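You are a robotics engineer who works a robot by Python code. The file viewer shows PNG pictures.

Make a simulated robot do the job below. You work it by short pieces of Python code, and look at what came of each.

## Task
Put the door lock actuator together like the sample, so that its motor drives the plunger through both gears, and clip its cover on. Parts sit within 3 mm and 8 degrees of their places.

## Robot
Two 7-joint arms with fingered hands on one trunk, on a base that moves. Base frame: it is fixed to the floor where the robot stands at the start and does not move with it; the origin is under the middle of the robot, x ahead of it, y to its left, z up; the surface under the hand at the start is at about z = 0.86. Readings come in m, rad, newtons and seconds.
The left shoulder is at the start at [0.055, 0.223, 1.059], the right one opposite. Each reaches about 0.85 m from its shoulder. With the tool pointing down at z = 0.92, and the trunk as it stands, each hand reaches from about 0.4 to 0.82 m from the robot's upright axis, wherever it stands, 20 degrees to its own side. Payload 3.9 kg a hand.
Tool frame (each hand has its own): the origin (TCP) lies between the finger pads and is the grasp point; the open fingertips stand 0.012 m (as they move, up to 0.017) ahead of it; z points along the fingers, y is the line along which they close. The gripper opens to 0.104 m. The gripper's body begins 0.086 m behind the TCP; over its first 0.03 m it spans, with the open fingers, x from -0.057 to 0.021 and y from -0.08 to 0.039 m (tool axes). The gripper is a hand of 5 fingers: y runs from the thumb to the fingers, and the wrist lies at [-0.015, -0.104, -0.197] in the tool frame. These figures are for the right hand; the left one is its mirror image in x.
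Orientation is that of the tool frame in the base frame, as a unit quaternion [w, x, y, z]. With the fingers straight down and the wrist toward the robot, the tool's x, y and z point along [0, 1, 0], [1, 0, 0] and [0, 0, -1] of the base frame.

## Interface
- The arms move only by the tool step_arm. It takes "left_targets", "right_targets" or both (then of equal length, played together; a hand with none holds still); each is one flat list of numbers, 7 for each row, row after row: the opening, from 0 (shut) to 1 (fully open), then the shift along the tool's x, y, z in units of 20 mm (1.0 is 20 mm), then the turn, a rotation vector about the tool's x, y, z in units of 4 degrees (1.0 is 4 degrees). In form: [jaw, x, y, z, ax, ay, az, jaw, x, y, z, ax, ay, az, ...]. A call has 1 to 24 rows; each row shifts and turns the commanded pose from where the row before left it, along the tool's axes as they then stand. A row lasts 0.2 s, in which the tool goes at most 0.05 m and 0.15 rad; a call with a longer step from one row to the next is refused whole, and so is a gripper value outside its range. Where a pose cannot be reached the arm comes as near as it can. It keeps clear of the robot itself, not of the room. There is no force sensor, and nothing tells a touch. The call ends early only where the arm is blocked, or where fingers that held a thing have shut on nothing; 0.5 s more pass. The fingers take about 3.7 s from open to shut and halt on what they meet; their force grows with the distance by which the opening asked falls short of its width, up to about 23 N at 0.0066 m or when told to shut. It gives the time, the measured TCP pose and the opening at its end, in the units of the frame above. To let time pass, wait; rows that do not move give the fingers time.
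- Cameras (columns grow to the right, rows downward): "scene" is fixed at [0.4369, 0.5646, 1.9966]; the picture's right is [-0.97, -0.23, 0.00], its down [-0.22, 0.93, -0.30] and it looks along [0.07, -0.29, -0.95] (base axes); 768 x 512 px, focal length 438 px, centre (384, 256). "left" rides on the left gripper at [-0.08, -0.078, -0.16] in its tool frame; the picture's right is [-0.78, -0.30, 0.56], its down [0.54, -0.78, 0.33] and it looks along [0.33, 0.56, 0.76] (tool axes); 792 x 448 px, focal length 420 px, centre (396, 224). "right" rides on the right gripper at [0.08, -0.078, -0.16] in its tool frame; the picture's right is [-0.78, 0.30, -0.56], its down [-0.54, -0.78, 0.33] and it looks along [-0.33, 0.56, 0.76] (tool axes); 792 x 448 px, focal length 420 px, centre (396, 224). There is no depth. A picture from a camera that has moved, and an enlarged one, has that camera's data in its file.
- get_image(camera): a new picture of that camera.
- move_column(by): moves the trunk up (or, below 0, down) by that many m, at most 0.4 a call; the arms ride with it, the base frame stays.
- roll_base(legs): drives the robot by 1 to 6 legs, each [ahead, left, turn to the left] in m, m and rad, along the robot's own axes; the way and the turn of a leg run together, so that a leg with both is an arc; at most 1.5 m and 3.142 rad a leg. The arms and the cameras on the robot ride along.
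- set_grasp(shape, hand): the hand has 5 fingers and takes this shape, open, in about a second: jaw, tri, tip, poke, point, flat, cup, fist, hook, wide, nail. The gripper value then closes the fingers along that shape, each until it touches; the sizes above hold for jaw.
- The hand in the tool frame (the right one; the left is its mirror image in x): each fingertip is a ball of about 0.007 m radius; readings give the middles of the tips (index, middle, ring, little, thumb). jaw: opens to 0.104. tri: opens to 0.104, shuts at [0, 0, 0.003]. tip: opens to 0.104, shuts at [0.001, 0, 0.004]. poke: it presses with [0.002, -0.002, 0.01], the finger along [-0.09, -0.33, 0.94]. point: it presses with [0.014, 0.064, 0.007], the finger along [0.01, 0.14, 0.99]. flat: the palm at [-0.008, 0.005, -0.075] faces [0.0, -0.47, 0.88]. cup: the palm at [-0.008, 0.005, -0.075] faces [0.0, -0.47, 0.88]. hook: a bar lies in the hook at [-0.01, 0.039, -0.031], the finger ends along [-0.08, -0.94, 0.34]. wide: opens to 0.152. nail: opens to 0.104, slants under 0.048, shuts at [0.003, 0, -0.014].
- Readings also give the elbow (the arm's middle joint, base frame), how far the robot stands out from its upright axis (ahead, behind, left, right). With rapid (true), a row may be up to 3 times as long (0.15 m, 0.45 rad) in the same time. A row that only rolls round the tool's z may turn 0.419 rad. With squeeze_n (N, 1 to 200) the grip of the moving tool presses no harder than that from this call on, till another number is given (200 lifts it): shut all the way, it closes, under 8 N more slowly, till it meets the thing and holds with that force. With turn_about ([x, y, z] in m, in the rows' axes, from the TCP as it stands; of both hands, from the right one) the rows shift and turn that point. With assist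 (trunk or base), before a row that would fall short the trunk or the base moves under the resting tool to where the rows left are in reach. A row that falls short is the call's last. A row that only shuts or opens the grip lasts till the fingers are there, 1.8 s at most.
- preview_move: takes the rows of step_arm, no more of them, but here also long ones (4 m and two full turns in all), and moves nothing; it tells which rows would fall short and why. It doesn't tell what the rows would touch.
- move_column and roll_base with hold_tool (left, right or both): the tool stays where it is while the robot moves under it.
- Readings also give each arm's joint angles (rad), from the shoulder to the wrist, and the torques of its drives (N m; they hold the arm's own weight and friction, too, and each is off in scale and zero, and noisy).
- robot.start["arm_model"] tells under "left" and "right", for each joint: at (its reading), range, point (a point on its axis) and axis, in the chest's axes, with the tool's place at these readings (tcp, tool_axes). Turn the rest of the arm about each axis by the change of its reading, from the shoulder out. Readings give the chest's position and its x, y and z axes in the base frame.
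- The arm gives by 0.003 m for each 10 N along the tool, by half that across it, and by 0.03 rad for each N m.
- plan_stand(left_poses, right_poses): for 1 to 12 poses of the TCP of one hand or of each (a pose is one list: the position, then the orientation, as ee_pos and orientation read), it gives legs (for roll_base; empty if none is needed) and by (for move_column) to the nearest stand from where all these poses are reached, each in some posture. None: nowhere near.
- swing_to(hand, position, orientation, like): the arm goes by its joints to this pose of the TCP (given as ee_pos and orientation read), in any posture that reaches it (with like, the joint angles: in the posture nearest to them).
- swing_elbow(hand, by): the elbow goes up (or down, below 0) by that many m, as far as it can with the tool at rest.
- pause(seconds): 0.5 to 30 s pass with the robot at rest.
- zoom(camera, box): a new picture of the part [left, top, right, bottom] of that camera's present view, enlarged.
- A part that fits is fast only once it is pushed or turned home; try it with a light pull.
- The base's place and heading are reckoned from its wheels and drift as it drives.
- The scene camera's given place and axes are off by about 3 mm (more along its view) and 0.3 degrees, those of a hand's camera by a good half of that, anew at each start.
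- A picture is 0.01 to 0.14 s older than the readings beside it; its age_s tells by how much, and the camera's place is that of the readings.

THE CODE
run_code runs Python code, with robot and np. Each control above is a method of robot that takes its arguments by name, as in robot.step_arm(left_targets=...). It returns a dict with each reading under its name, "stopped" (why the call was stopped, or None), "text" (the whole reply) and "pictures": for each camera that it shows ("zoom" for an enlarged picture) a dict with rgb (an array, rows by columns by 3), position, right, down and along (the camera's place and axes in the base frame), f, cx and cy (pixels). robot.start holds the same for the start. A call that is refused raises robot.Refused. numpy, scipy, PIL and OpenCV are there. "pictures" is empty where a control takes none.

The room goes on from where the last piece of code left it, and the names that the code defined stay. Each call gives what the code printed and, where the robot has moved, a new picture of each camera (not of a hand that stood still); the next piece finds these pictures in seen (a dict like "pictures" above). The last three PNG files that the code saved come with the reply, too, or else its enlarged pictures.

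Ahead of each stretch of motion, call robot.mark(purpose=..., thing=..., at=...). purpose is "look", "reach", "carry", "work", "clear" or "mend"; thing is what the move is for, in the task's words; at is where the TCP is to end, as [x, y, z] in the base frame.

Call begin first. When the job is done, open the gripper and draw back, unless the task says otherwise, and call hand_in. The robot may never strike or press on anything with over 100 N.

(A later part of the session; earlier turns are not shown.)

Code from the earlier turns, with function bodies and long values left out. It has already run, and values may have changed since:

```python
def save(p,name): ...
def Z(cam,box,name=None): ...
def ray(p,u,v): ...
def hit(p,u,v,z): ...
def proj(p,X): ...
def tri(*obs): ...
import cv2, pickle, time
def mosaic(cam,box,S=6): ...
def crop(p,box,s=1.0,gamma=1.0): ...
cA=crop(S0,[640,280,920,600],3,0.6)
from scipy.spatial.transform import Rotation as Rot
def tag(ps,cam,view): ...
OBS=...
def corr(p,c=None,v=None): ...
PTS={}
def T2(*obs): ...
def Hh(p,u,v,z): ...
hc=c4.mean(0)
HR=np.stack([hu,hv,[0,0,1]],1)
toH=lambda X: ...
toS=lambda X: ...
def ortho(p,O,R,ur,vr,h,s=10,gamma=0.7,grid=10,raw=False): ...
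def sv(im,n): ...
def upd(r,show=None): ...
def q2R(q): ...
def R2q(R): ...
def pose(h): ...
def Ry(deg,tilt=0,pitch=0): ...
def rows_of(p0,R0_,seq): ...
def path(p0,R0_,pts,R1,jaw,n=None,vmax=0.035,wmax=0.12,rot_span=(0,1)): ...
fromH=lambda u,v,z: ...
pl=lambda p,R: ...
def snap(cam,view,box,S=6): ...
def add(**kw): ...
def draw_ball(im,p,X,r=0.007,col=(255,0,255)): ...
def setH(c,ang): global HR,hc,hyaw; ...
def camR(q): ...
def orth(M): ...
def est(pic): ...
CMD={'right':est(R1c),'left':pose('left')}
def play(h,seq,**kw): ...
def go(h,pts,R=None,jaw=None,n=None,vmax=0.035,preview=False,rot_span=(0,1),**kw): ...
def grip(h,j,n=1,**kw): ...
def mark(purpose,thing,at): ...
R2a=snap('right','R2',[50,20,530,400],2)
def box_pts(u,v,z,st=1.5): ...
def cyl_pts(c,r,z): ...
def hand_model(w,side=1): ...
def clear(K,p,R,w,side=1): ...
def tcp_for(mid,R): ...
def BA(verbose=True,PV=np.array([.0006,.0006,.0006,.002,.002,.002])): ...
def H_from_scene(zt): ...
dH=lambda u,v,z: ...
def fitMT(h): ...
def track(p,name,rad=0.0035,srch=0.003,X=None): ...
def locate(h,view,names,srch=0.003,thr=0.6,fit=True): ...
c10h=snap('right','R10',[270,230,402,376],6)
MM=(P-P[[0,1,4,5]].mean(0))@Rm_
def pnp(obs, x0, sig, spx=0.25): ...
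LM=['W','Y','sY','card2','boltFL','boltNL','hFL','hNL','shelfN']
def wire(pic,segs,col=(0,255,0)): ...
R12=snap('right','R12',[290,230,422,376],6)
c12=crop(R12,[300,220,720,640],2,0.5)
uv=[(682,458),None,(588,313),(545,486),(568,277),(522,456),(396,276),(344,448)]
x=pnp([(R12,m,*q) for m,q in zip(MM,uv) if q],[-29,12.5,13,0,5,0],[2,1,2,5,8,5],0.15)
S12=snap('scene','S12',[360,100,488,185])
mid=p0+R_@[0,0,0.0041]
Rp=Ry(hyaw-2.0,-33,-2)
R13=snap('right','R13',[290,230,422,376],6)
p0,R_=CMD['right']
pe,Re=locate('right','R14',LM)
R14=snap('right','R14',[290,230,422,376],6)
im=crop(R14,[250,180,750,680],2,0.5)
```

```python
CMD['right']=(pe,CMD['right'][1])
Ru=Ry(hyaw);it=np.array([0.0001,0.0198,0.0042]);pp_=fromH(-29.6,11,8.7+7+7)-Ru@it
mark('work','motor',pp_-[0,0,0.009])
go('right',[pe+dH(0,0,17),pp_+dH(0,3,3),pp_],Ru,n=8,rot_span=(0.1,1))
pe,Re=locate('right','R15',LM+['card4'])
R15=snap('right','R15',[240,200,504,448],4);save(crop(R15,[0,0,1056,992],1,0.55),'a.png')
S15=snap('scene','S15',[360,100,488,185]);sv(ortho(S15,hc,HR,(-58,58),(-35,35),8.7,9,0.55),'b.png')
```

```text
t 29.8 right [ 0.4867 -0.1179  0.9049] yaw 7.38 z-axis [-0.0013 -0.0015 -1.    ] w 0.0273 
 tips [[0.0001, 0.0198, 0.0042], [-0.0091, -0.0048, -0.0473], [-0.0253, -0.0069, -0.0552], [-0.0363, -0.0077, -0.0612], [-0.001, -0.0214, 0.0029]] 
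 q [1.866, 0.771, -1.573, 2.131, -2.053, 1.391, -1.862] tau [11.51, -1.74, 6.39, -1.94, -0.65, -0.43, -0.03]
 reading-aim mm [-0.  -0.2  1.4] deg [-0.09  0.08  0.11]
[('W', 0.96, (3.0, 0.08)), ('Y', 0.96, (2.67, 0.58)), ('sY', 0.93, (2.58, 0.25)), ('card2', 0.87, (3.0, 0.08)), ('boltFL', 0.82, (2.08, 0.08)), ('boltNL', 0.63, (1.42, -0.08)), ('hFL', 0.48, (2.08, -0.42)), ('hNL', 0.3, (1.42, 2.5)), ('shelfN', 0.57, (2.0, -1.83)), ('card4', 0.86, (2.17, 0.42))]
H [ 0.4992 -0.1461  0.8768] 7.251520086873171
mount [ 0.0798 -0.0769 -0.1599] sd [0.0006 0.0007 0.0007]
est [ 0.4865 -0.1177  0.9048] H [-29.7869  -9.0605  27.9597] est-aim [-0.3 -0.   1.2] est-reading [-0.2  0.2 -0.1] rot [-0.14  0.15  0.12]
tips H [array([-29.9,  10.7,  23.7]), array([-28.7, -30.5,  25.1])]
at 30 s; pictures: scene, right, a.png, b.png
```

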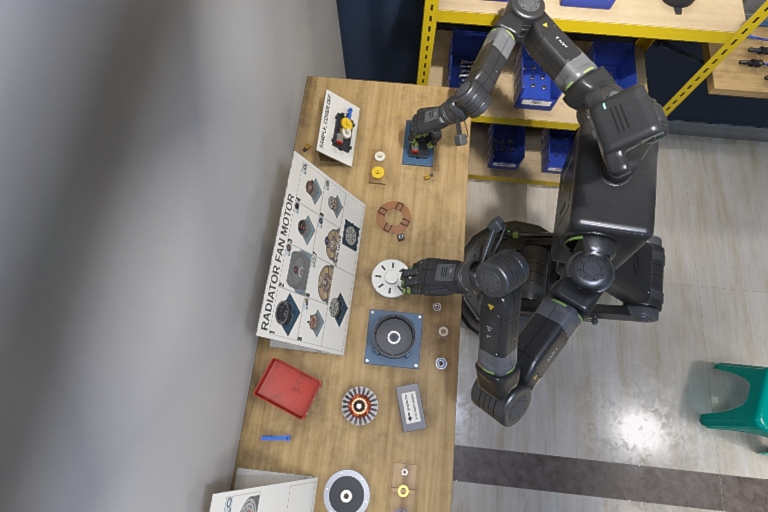

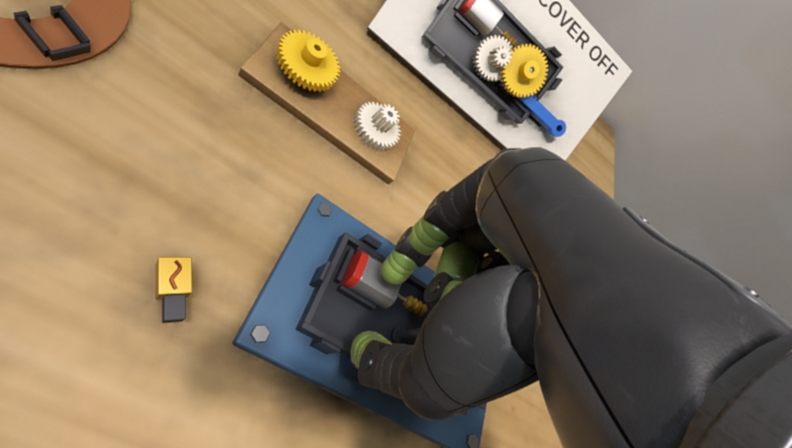

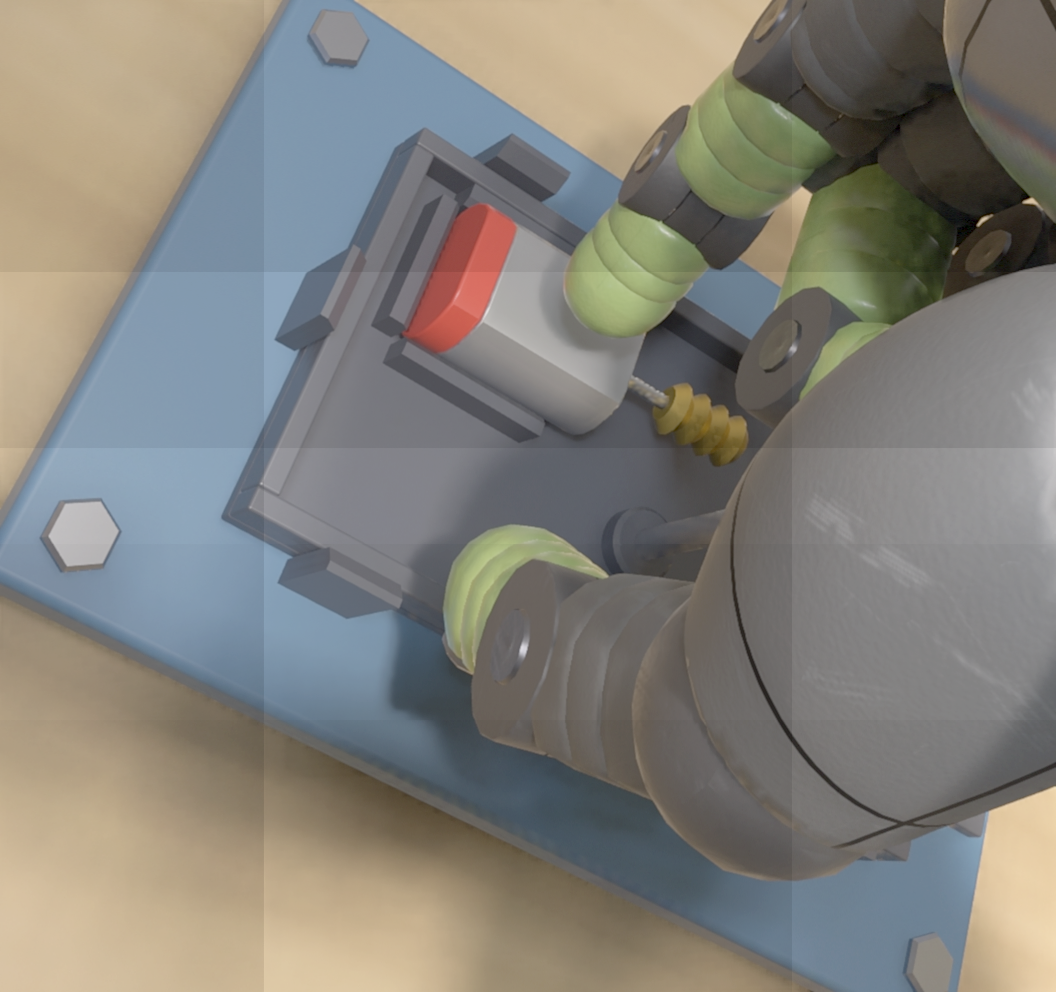

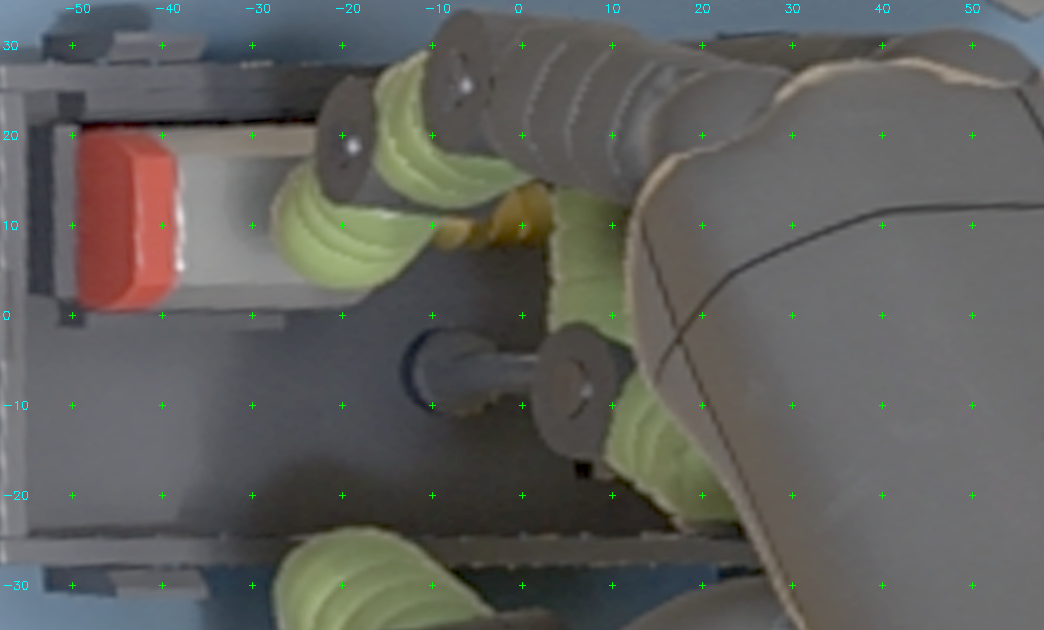

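```python
OBS['boltNR']=[(R15,930.5,965),(cA,659,126)]
for k,o in dict(hFL=(R15,424,128),hNL=(R15,247,510),boltNL=(R15,83,535),boltFL=(R15,339.5,37)).items(): OBS[k]=[x_ for x_ in OBS[k] if x_[0]['view']!='R15']+[o]
pe,Re=locate('right','R15',['W','Y','sY','sW','card2','card4'])
CMD['right']=(pe,CMD['right'][1]);Ru=Ry(hyaw)
pd=pe+dH(0,0.3,-11.3)
mark('work','motor',pd)
play('right',path(pe,Ru,[pd],Ru,0.24,4)+[(pd+dH(0,.6,0),Ru,.24)])
gW=tcp_for(PTS['W']+[0,0,-0.0045],Ru)+Ru@[0,0.001,0];print(toH(PTS['W']),toH(PTS['Y']))
mark('reach','white gear',gW)
go('right',[pd+dH(0,0,24),gW+dH(0,-15,36),gW+dH(0,0,18)],Ru,n=10)
LM=['W','Y','sY','sW','card2','card4','sNL','boltFL','boltNL','hFL','hNL']
pe,Re=locate('right','R16',LM,srch=0.004)
R16=snap('right','R16',[290,230,422,376],6);save(crop(R16,[0,0,792,876],1,0.8),'a.png')
S16=snap('scene','S16',[330,100,458,185]);save(crop(S16,[150,100,700,500],2,0.6),'b.png')
```

```text
[('W', 0.97, (0.08, -0.08)), ('Y', 0.96, (0.0, -0.0)), ('sY', 0.93, (0.08, 0.08)), ('sW', 0.86, (0.08, -0.08)), ('card2', 0.98, (0.17, -0.0)), ('card4', 0.86, (0.0, -0.08))]
H [ 0.4991 -0.1461  0.8768] 7.241017941575407
mount [ 0.0798 -0.0769 -0.1598] sd [0.0006 0.0007 0.0007]
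est [ 0.4866 -0.1176  0.9047] H [-29.8253  -8.8972  27.9347] est-aim [-0.2  0.1  1.2] est-reading [-0.1  0.3 -0.2] rot [-0.14  0.16  0.09]
tips H [array([-30. ,  10.9,  23.7]), array([-28.8, -30.3,  25.1])]
t 30.9 right [ 0.4882 -0.1177  0.8963] yaw 7.29 z-axis [ 0.0128 -0.0006 -0.9999] w 0.0279 
 tips [[0.0007, 0.018, 0.0036], [-0.0091, -0.0048, -0.0473], [-0.0253, -0.0069, -0.0552], [-0.0363, -0.0077, -0.0612], [-0.001, -0.0214, 0.0029]] 
 q [1.847, 0.775, -1.583, 2.135, -2.086, 1.377, -1.854] tau [7.46, -0.83, 3.24, -0.86, 0.05, -0.1, -0.09]
 reading-aim mm [ 0.7 -0.2  2.9] deg [-0.03 -0.73  0.05]
[-62.3071 110.0631  10.1832] [-118.3789  109.943    14.8046]
t 33.3 right [ 0.6016 -0.0706  0.9034] yaw 7.38 z-axis [-0.0011 -0.0043 -1.    ] w 0.0251 
 tips [[-0.0001, 0.0197, 0.0046], [-0.0091, -0.0048, -0.0473], [-0.0253, -0.0069, -0.0552], [-0.0363, -0.0077, -0.0612], [-0.001, -0.0214, 0.0029]] 
 q [1.827, 0.501, -1.569, 1.625, -2.039, 1.278, -2.073] tau [14.67, -0.42, 6.78, -1.91, -0.74, -0.67, -0.08]
 reading-aim mm [ 0.1 -0.2 -1.2] deg [-0.25  0.07  0.14]
[('W', 0.91, (-1.92, 0.58)), ('Y', 0.87, (-1.83, 0.08)), ('sY', 0.37, (1.0, -1.83)), ('sW', 0.25, (-3.58, 4.0)), ('card2', 0.97, (-2.25, 0.42)), ('card4', 0.7, (-1.75, -0.0)), ('sNL', 0.74, (-2.33, 2.75))]
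H [ 0.4992 -0.1458  0.8767] 7.261286144625643
  resid sNL [ 0.5 -1.6 -0.2  0.3 -1.3  2.2 -0.9 -1.5  0.1 -0.   0.3 -0.1 -0.3  0.2
 -0.8 -0.1 -0.3  0.5 11.1  5.5]
mount [ 0.08   -0.0767 -0.1596] sd [0.0006 0.0007 0.0007]
est [ 0.6014 -0.0706  0.9035] H [-61.6219 110.901   26.8333] est-aim [-0.1 -0.2 -1. ] est-reading [-0.2 -0.   0.1] rot [-0.2   0.02  0.1 ]
tips H [array([-61.5, 130.6,  22.2]), array([-60.6,  89.5,  24. ])]
at 33 s; pictures: scene, right, a.png, b.png
```

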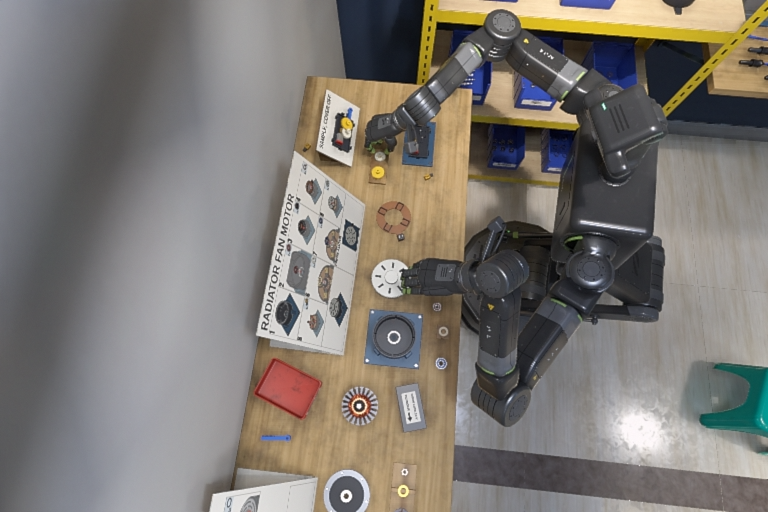

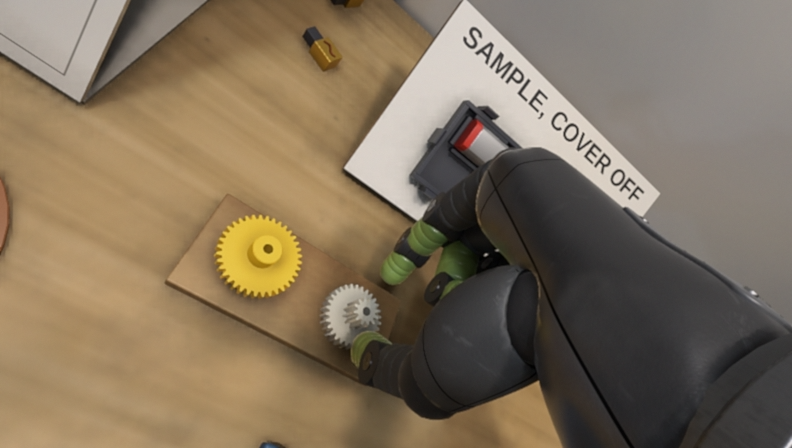

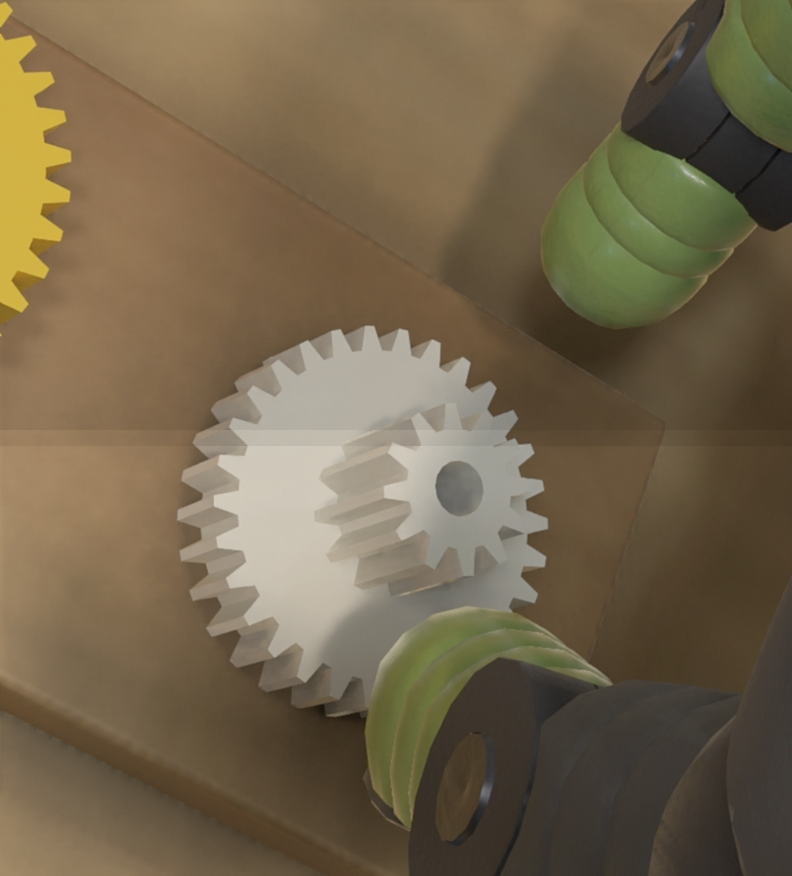

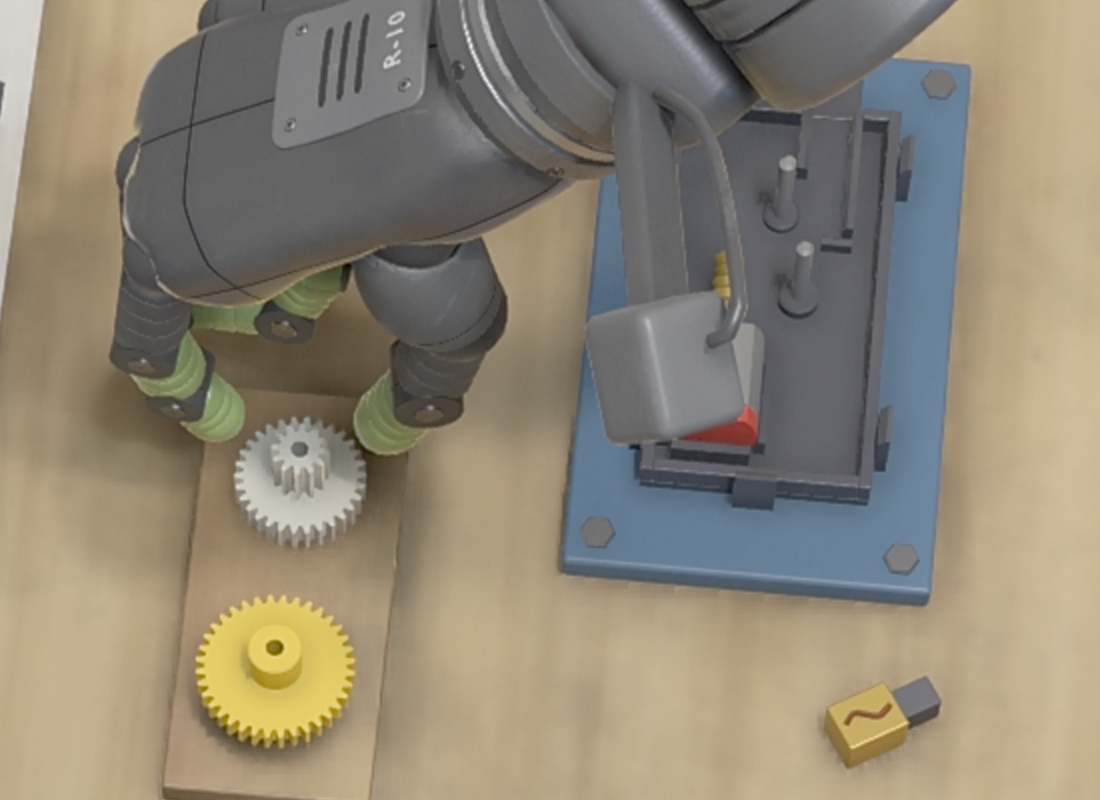

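```python
def drop(k,view): OBS[k]=[o for o in OBS[k] if o[0]['view']!=view]
drop('sNL','R16');drop('W','R16');add(W=(R16,459.5,488));BA(False);fitMT('right')
pe,Re=est(R16);w=toH(PTS['W']);y_=toH(PTS['Y']);print(toH(pe),w,y_)
def circ(c,r,z,n=60): a=np.linspace(0,2*np.pi,n);return [(c[0]+r*np.cos(t),c[1]+r*np.sin(t),z) for t in a]
im=crop(R16,[150,300,600,750],2,0.9);wire(im,[circ(w,6.4,w[2]),circ(w,16.3,w[2]-12.6),circ(w,16.3,w[2]-20.6)]);save(im,'a.png')
im=crop(R2a,[0,0,300,220],3.5,0.7);wire(im,[circ(y_,6.4,y_[2]),circ(y_,19,y_[2]-9),circ(y_,19,y_[2]-14)]);save(im,'b.png')
sv(np.hstack([ortho(R16,hc,HR,(w[0]-20,w[0]+20),(w[1]-20,w[1]+20),w[2]-12.6,12,1,5),ortho(R15,hc,HR,(-20,20),(-15,25),1.3,12,.6,5)]),'c.png')
```

```text
H [ 0.4992 -0.1458  0.8767] 7.263603864002675
mount [ 0.0801 -0.0767 -0.1598] sd [0.0006 0.0007 0.0007]
[-61.818  110.9679  26.8022] [-62.2796 110.0219  10.1354] [-118.309   109.8535   14.7717]
Traceback (most recent call last):
  File "code42", line 8, in <module>
    sv(np.hstack([ortho(R16,hc,HR,(w[0]-20,w[0]+20),(w[1]-20,w[1]+20),w[2]-12.6,12,1,5),ortho(R15,hc,HR,(-20,20),(-15,25),1.3,12,.6,5)]),'c.png')
       ~~~~~~~~~^^^^^^^^^^^^^^^^^^^^^^^^^^^^^^^^^^^^^^^^^^^^^^^^^^^^^^^^^^^^^^^^^^^^^^^^^^^^^^^^^^^^^^^^^^^^^^^^^^^^^^^^^^^^^^^^^^^^^^^^
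ValueError: all the input array dimensions except for the concatenation axis must match exactly, but along dimension 0, the array at index 0 has size 479 and the array at index 1 has size 480
at 33 s; pictures: a.png, b.png
```

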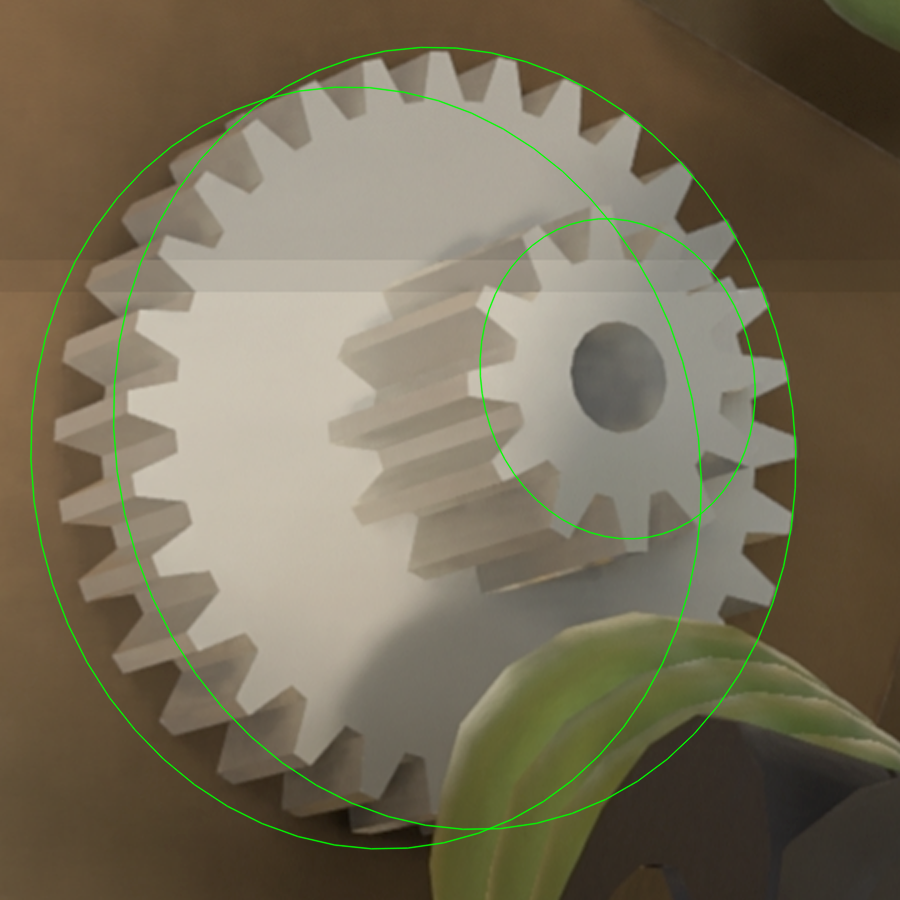

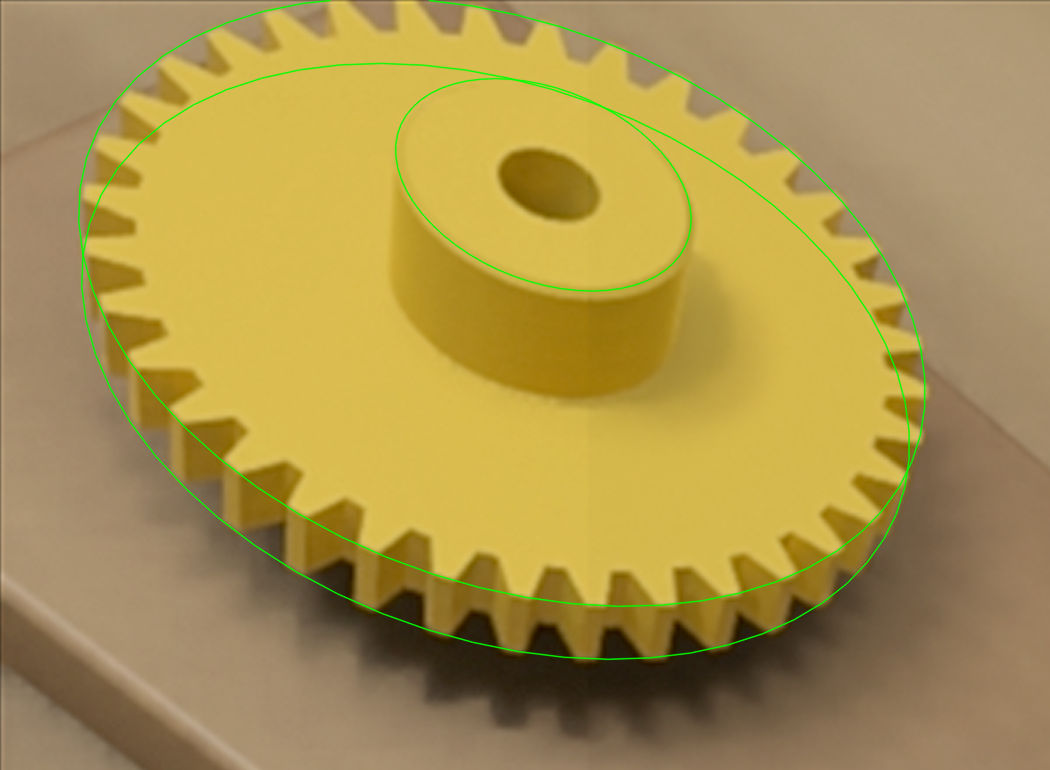

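```python
def oH(p,c,r,z,s=12,g=0.8,grid=5): return ortho(p,fromH(c[0],c[1],0),HR,(-r,r),(-r,r),z,s,g,grid)
sv(np.hstack([oH(R16,w,20,w[2]-12,14,1),oH(R15,(0,0),20,1.3,14,.6)]),'c.png')
sv(np.hstack([oH(S16,(0,0),20,1.3,14,.6),oH(S16,(10,0),20,17.5,14,.6)]),'b.png')
for k,a,b in [('bossW',(c10h,478,771),(cA,448,445)),('bossW',(R15,641,541),(cA,448,445))]:
    X,e=T2(a,b);print(k,toH(X),e)
```

```text
bossW [-0.489  -6.6168 -2.0491] [0.0, 0.0]
bossW [-1.0435 -6.6267 -1.1936] [0.0, 0.0]
at 33 s; pictures: c.png, b.png
```

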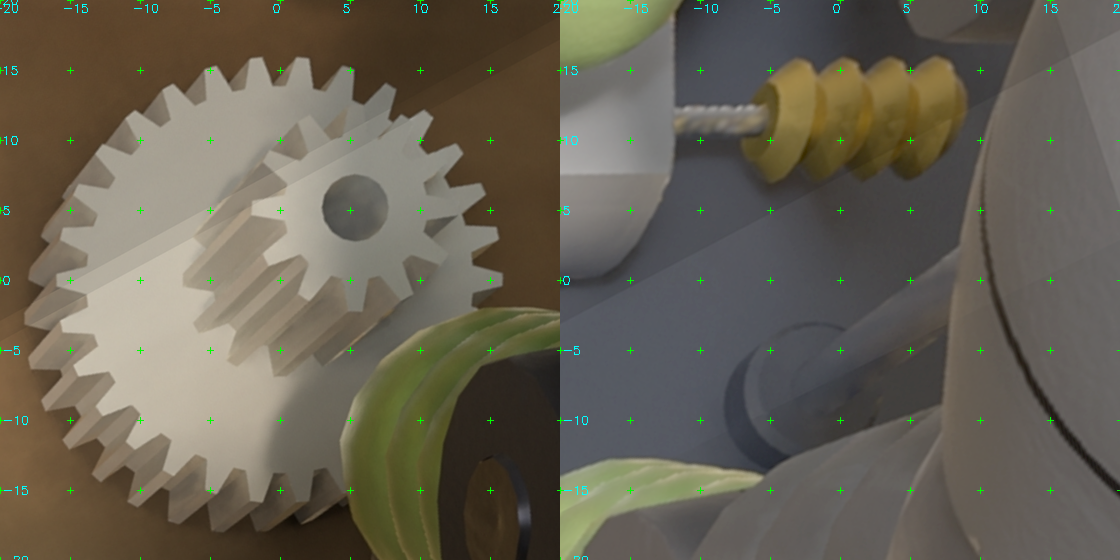

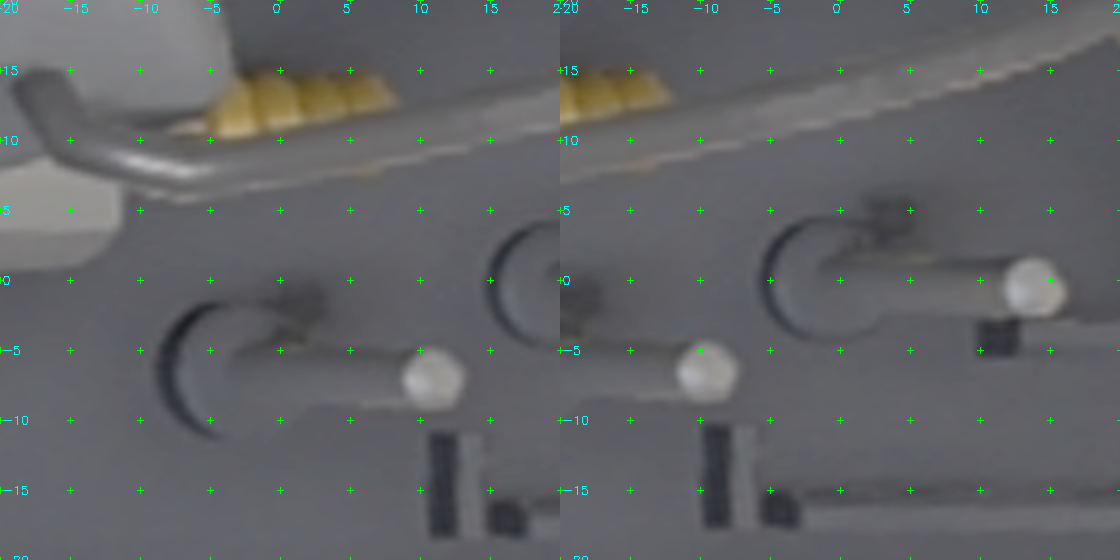

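```python
CMD['right']=(pe,CMD['right'][1])
gW=fromH(w[0]+0.3,w[1]+1.2,10.0);mark('reach','white gear',gW)
go('right',[gW],Ru,0.2,n=4)
pe,Re=locate('right','R17',['W','Y','card2','card4','card1'],srch=0.004)
R17=snap('right','R17',[310,230,442,376],6);save(crop(R17,[0,0,792,876],1,0.8),'a.png')
```

```text
t 34.3 right [ 0.603  -0.07    0.8871] yaw 7.38 z-axis [-0.0011 -0.0043 -1.    ] w 0.0193 
 tips [[-0.0001, 0.0165, 0.0041], [-0.0091, -0.0048, -0.0473], [-0.0248, -0.0065, -0.0561], [-0.0366, -0.0081, -0.0618], [0.0002, -0.0174, 0.0025]] 
 q [1.801, 0.503, -1.583, 1.628, -2.068, 1.255, -2.059] tau [15.0, -0.03, 6.3, -1.63, -0.62, -0.66, -0.03]
 reading-aim mm [1.3 0.3 0.4] deg [-0.25  0.07  0.14]
[('W', 0.92, (0.33, 0.25)), ('Y', 0.98, (0.33, -0.08)), ('card2', 0.99, (-0.92, 1.08)), ('card4', 0.96, (-0.08, -0.08))]
H [ 0.4991 -0.1459  0.8765] 7.262136721929082
mount [ 0.0801 -0.0769 -0.1597] sd [0.0006 0.0007 0.0007]
est [ 0.6023 -0.0704  0.8873] H [-61.8369 111.9266  10.7756] est-aim [ 0.6 -0.1  0.6] est-reading [-0.7 -0.4  0.2] rot [-0.17  0.04  0.13]
tips H [array([-61.8, 128.4,   6.7]), array([-62. ,  94.5,   8.3])]
at 34 s; pictures: scene, right, a.png
```

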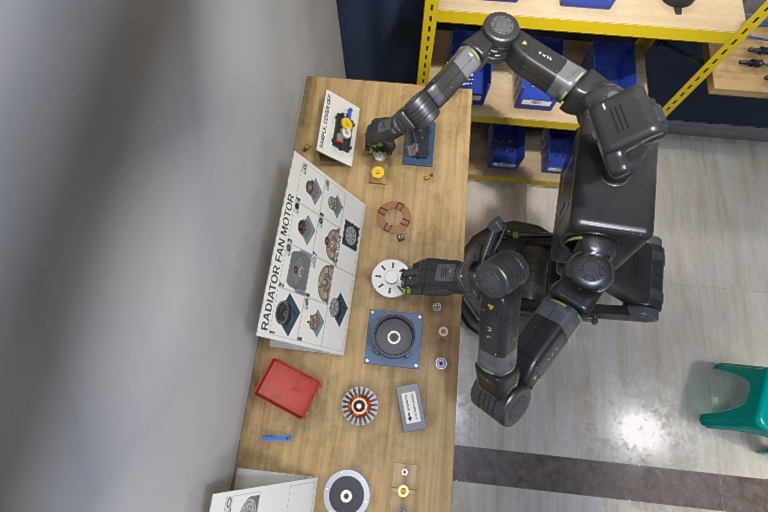

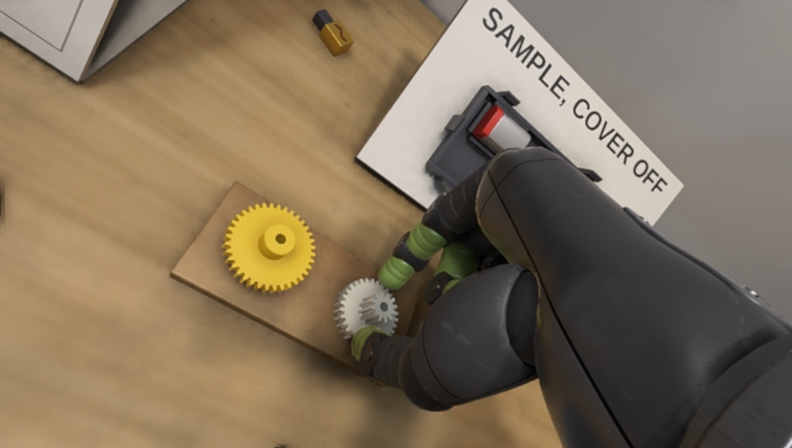

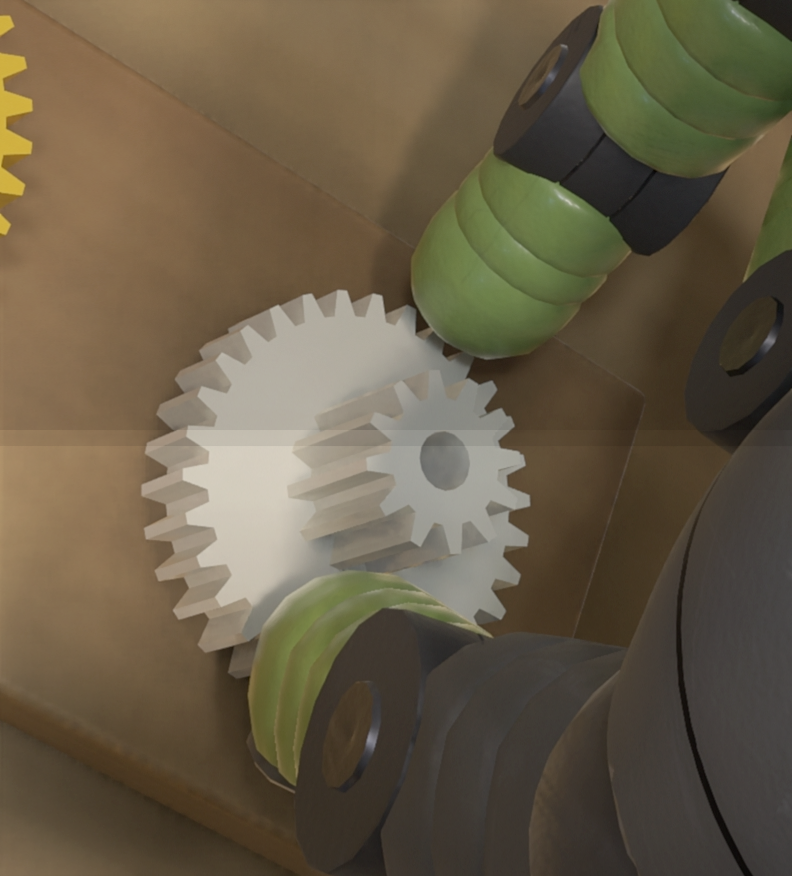

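```python
p0=CMD['right'][0]+dH(-0.1,-0.8,-1.3)
play('right',[(p0,Ru,0.2),(p0,Ru,0)],squeeze_n=8)
pe,Re=locate('right','R18',['Y','card2','card4','card1'],srch=0.004)
R18=snap('right','R18',[310,230,442,376],6);save(crop(R18,[0,0,792,876],1,0.8),'a.png')
S18=snap('scene','S18',[330,100,458,185]);save(crop(S18,[200,240,400,400],4,0.8),'b.png')
```

```text
t 35.8 right [ 0.6016 -0.0706  0.8859] yaw 7.38 z-axis [-0.0011 -0.0043 -1.    ] w 0.0101 
 tips [[0.001, 0.0129, 0.0038], [-0.0088, -0.0045, -0.0522], [-0.0256, -0.0071, -0.0597], [-0.0355, -0.0069, -0.0672], [-0.0005, -0.0131, 0.0028]] 
 q [1.799, 0.506, -1.585, 1.634, -2.072, 1.255, -2.054] tau [15.17, -0.43, 6.57, -1.53, -0.51, -0.52, -0.03]
 reading-aim mm [ 0.7 -0.3  0.5] deg [-0.25  0.07  0.14]
[('Y', 0.99, (0.67, -0.17)), ('card2', 0.99, (0.5, 0.25)), ('card4', 0.98, (0.58, -0.0))]
H [ 0.4991 -0.1459  0.8765] 7.257749414244145
mount [ 0.08   -0.0769 -0.1597] sd [0.0006 0.0007 0.0006]
est [ 0.6014 -0.071   0.8859] H [-61.4511 110.9832   9.4013] est-aim [ 0.6 -0.7  0.4] est-reading [-0.2 -0.4 -0. ] rot [-0.12  0.09  0.12]
tips H [array([-62.5, 123.9,   5.6]), array([-60.9,  97.9,   6.6])]
at 36 s; pictures: scene, right, a.png, b.png
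```

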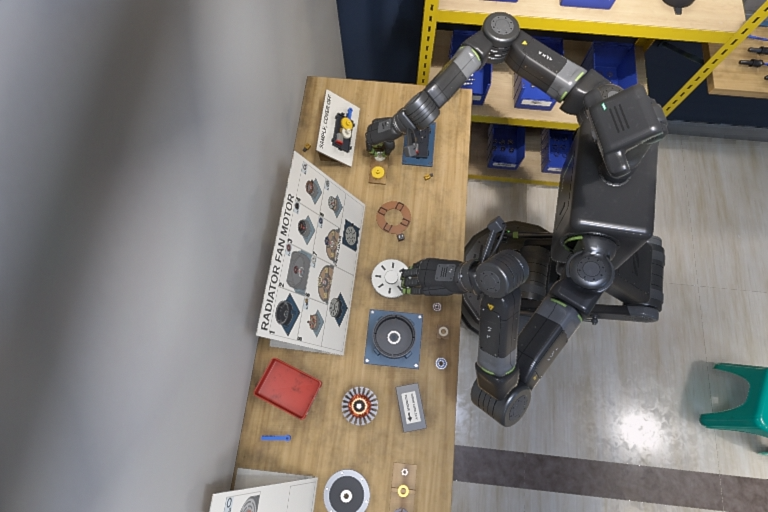

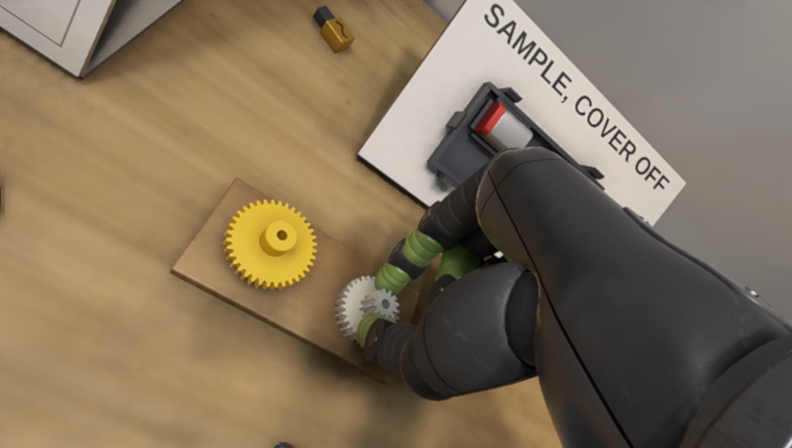

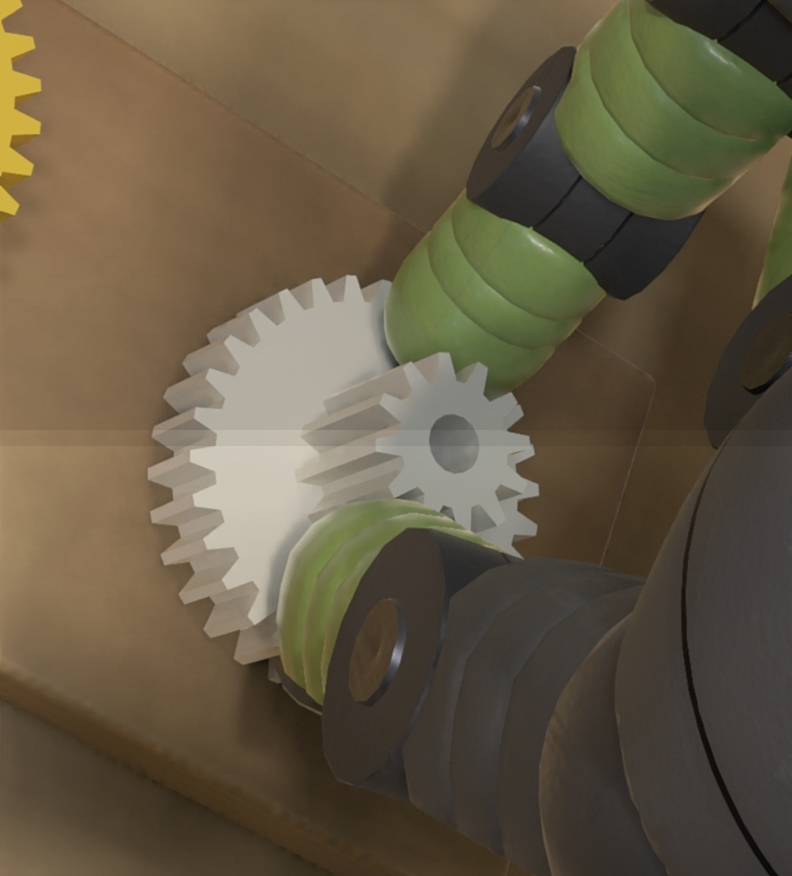

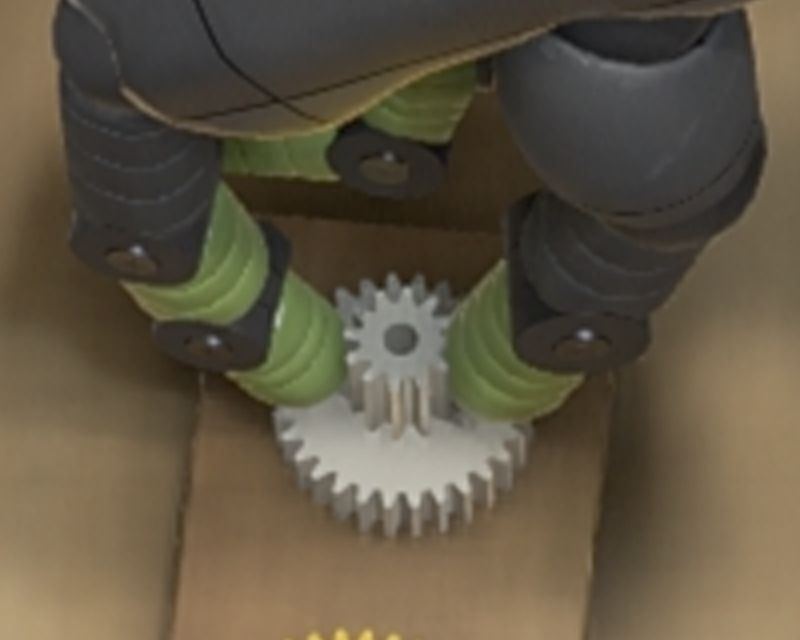

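```python
CMD['right']=(pe,Ru);off=toH(pe)-w;print(off)
pinW=np.array([-0.15,-6.55,17.7]);pinY=np.array([23.2,-0.55,17.7])
mark('carry','white gear',fromH(*(pinW+off)))
ph=fromH(*(pinW+off+[6,4,19+20]))
seq=[(pe+dH(0,0,z),Ru,0) for z in(1.5,5,10,16,23)]
s2=path(seq[-1][0],Ru,[pe+dH(0,0,52),ph+dH(0,20,5),ph],Ru,0,10)[1:]
play('right',seq+s2)
OBS_W=OBS['W'];LM=['Y','sY','sW','card2','card4','boltFL','boltNL','hFL','hNL']
pe,Re=locate('right','R19',LM,srch=0.004)
R19=snap('right','R19',[290,250,422,396],6);save(crop(R19,[0,0,792,876],1,0.7),'a.png')
S19=snap('scene','S19',[360,90,488,175]);c19=crop(S19,[250,150,470,400],4,0.7);save(c19,'b.png')
```

```text
[ 0.8285  0.9612 -0.7341]
t 39.0 right [ 0.4962 -0.152   0.9336] yaw 7.38 z-axis [ 0.0015 -0.0013 -1.    ] w 0.0092 
 tips [[0.001, 0.0129, 0.0038], [-0.0092, -0.0041, -0.0547], [-0.0246, -0.0057, -0.0633], [-0.0359, -0.0061, -0.0676], [-0.0003, -0.0117, 0.0025]] 
 q [1.908, 0.864, -1.532, 2.096, -1.965, 1.379, -1.998] tau [11.84, -1.24, 6.43, -1.74, -0.57, -0.41, 0.02]
 reading-aim mm [-2.2  0.8  1.2] deg [-0.08 -0.09  0.14]
[('Y', 0.97, (-0.67, -1.33)), ('sY', 0.96, (-0.5, -0.83)), ('sW', 0.94, (-0.58, -0.92)), ('card2', 0.98, (-0.58, -0.67)), ('card4', 0.91, (-0.5, -1.08)), ('boltFL', 0.91, (-0.5, -1.17)), ('boltNL', 0.91, (-0.08, -1.17)), ('hFL', 0.77, (-0.42, -1.25)), ('hNL', 0.61, (2.67, -2.33))]
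H [ 0.4992 -0.1459  0.8762] 7.267516291916408
  resid hNL [  0.3  -2.   -0.7   0.    3.3  -0.1 -13.6  10.5]
mount [ 0.0801 -0.0768 -0.1594] sd [0.0006 0.0006 0.0007]
est [ 0.4973 -0.1531  0.9329] H [ 6.8872 -2.8219 56.7135] est-aim [-1.1 -0.3  0.5] est-reading [ 1.1 -1.1 -0.7] rot [-0.03 -0.    0.13]
tips H [array([ 5.9, 10.1, 52.9]), array([  7.2, -14.5,  54.2])]
at 39 s; pictures: scene, right, a.png, b.png
```

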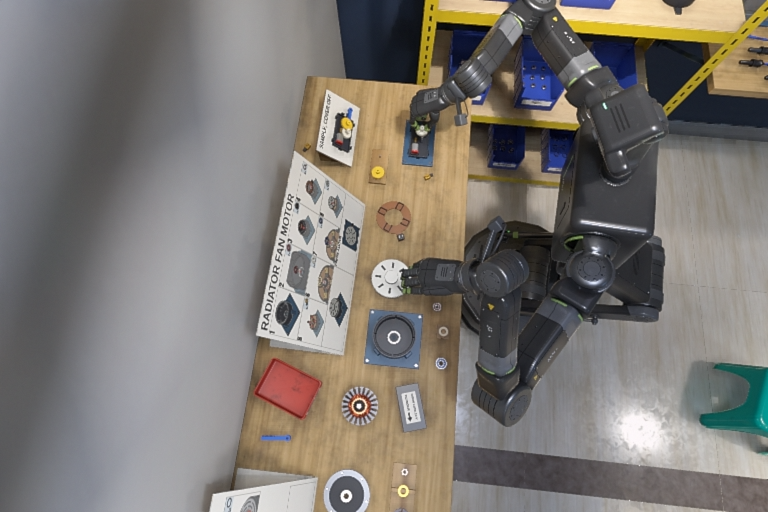

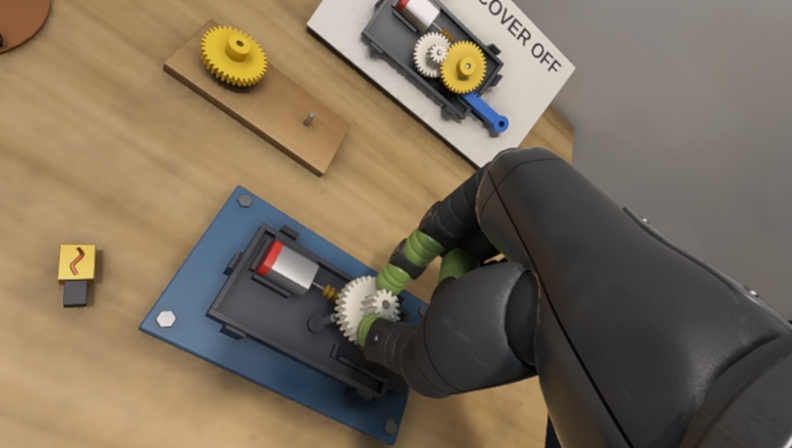

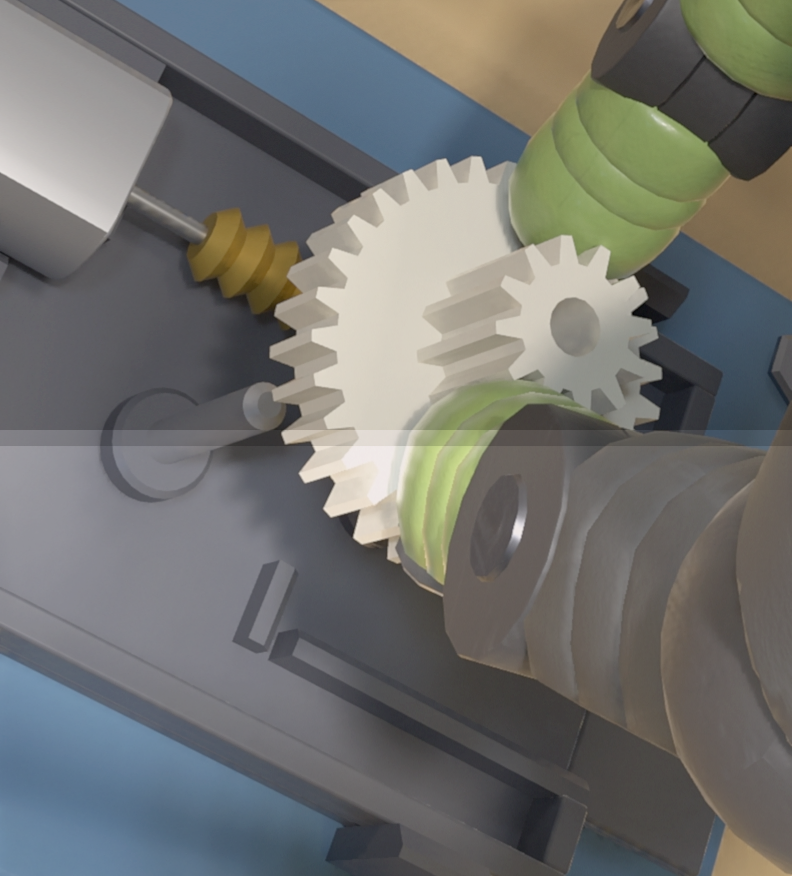

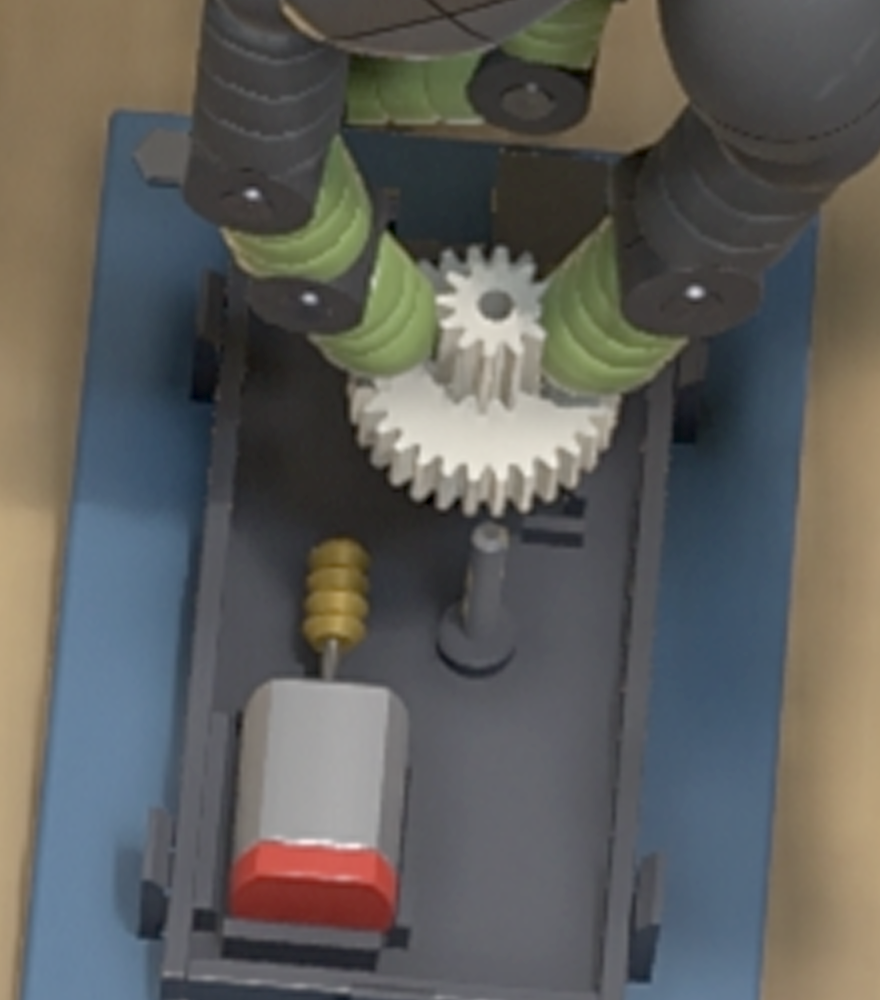

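```python
drop('hNL','R19');OBS['pinW']=[(R19,268,405),(c19,492,535)];OBS['bossW']=[(R19,161.5,443),(c19,477,633),(c10h,478,771)];add(shelfN=(R19,699,874));BA(False);fitMT('right')
print(toH(PTS['pinW']),toH(PTS['bossW']))
X,e=T2((R19,575,326.5),(c19,496,304));print('bore',toH(X),e,'tcp',toH(est(R19)[0]))
from scipy.ndimage import map_coordinates
from scipy.optimize import minimize
def gear_outline(N,ro,ri,z,wt=0.42,wr=1.0,ph=0):
    P=[]
    for k in range(N):
        a=2*np.pi*k/N+np.radians(ph);e1=np.array([np.cos(a),np.sin(a),0]);e2=np.array([-np.sin(a),np.cos(a),0])
        P+=[e1*ri-e2*wr,e1*ro-e2*wt,e1*ro+e2*wt,e1*ri+e2*wr]
    return np.array(P+P[:1])+[0,0,z]
GW=[np.array(circ((0,0),2.2,0)),gear_outline(12,6.9,4.6,0,0.4,0.95),gear_outline(30,15.9,13.8,-12,0.4,1.0),gear_outline(30,15.9,13.8,-19,0.4,1.0)]
def place(M,x): return [x[:3]+m@Rot.from_rotvec(np.radians(x[3:])).as_matrix().T for m in M]
def edge_fit(pics,M,x0,masks,free=range(6),prior=None):
    G=[]
    for p in pics:
        g_=cv2.GaussianBlur((p['rgb'].astype(np.float32)/255)**0.7,(0,0),1.3);gm_=np.sqrt((cv2.Sobel(g_,-1,1,0)**2+cv2.Sobel(g_,-1,0,1)**2).sum(2));G.append(np.sqrt(gm_))
    D=[np.vstack([np.linspace(a,b,max(2,int(np.linalg.norm(b-a)/0.25)),endpoint=False) for a,b in zip(m[:-1],m[1:])]) for m in M]
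    cs=[corr(p) for p in pics];x=np.array(x0,float);free=list(free)
    Ds=[np.vstack([d[mk(i,d)] for i,d in enumerate(D)]) for mk in masks]
    for bl in(3,1.5,0.5):
        Gb=[cv2.GaussianBlur(g_,(0,0),bl) for g_ in G]
        def f(y):
            xx=x.copy();xx[free]+=y*np.array([1,1,1,3,3,3.])[free];s=0
            for q,g_,d in zip(cs,Gb,Ds):
                Xw=hc+place([d],xx)[0]*1e-3@HR.T-q['position'];zz=Xw@q['along']
                s+=map_coordinates(g_,[q['cy']+q['f']*(Xw@q['down'])/zz-.5,q['cx']+q['f']*(Xw@q['right'])/zz-.5],order=1).mean()
            return -s
        r_=minimize(f,np.zeros(len(free)),method='Nelder-Mead',options=dict(initial_simplex=np.vstack([np.zeros(len(free)),np.eye(len(free))*0.15]),xatol=.005,fatol=1e-6,maxfev=1500));x[free]+=r_.x*np.array([1,1,1,3,3,3.])[free]
    print('fit',x.round(2),round(-r_.fun,3));return x
ang=lambda d:np.degrees(np.arctan2(d[:,1],d[:,0]))%360
mh=lambda i,d:[np.ones(len(d),bool),(ang(d)<235)|(ang(d)>340),(ang(d)>120)&(ang(d)<255),(ang(d)>185)&(ang(d)<265)][i]
ms=lambda i,d:[np.ones(len(d),bool),np.ones(len(d),bool),(ang(d)>110)&(ang(d)<255),(ang(d)>150)&(ang(d)<210)][i]
xg=edge_fit([R19,S19],GW,list(toH(X))+[0,0,0],[mh,ms])
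im=crop(R19,[230,120,700,600],2,0.9);wire(im,place(GW,xg));save(im,'a.png')
im=crop(S19,[320,200,420,300],8,0.9);wire(im,place(GW,xg));save(im,'b.png')
sv(np.hstack([oH(R19,(0,0),20,1.3,12,.6),oH(S19,(0,0),20,1.3,12,.6)]),'c.png')
```

```text
H [ 0.4992 -0.146   0.8762] 7.27684002247841
mount [ 0.0801 -0.0768 -0.1594] sd [0.0006 0.0006 0.0007]
[-0.2307 -6.6227 19.5342] [-0.2545 -6.5414 -2.2828]
bore [ 6.1324 -3.6034 57.3749] [0.0002, 0.0002] tcp [ 6.8569 -2.5437 56.568 ]
fit [ 5.89 -3.74 57.46 -0.05 -0.1  -1.44] 1.663
at 39 s; pictures: a.png, b.png, c.png
```

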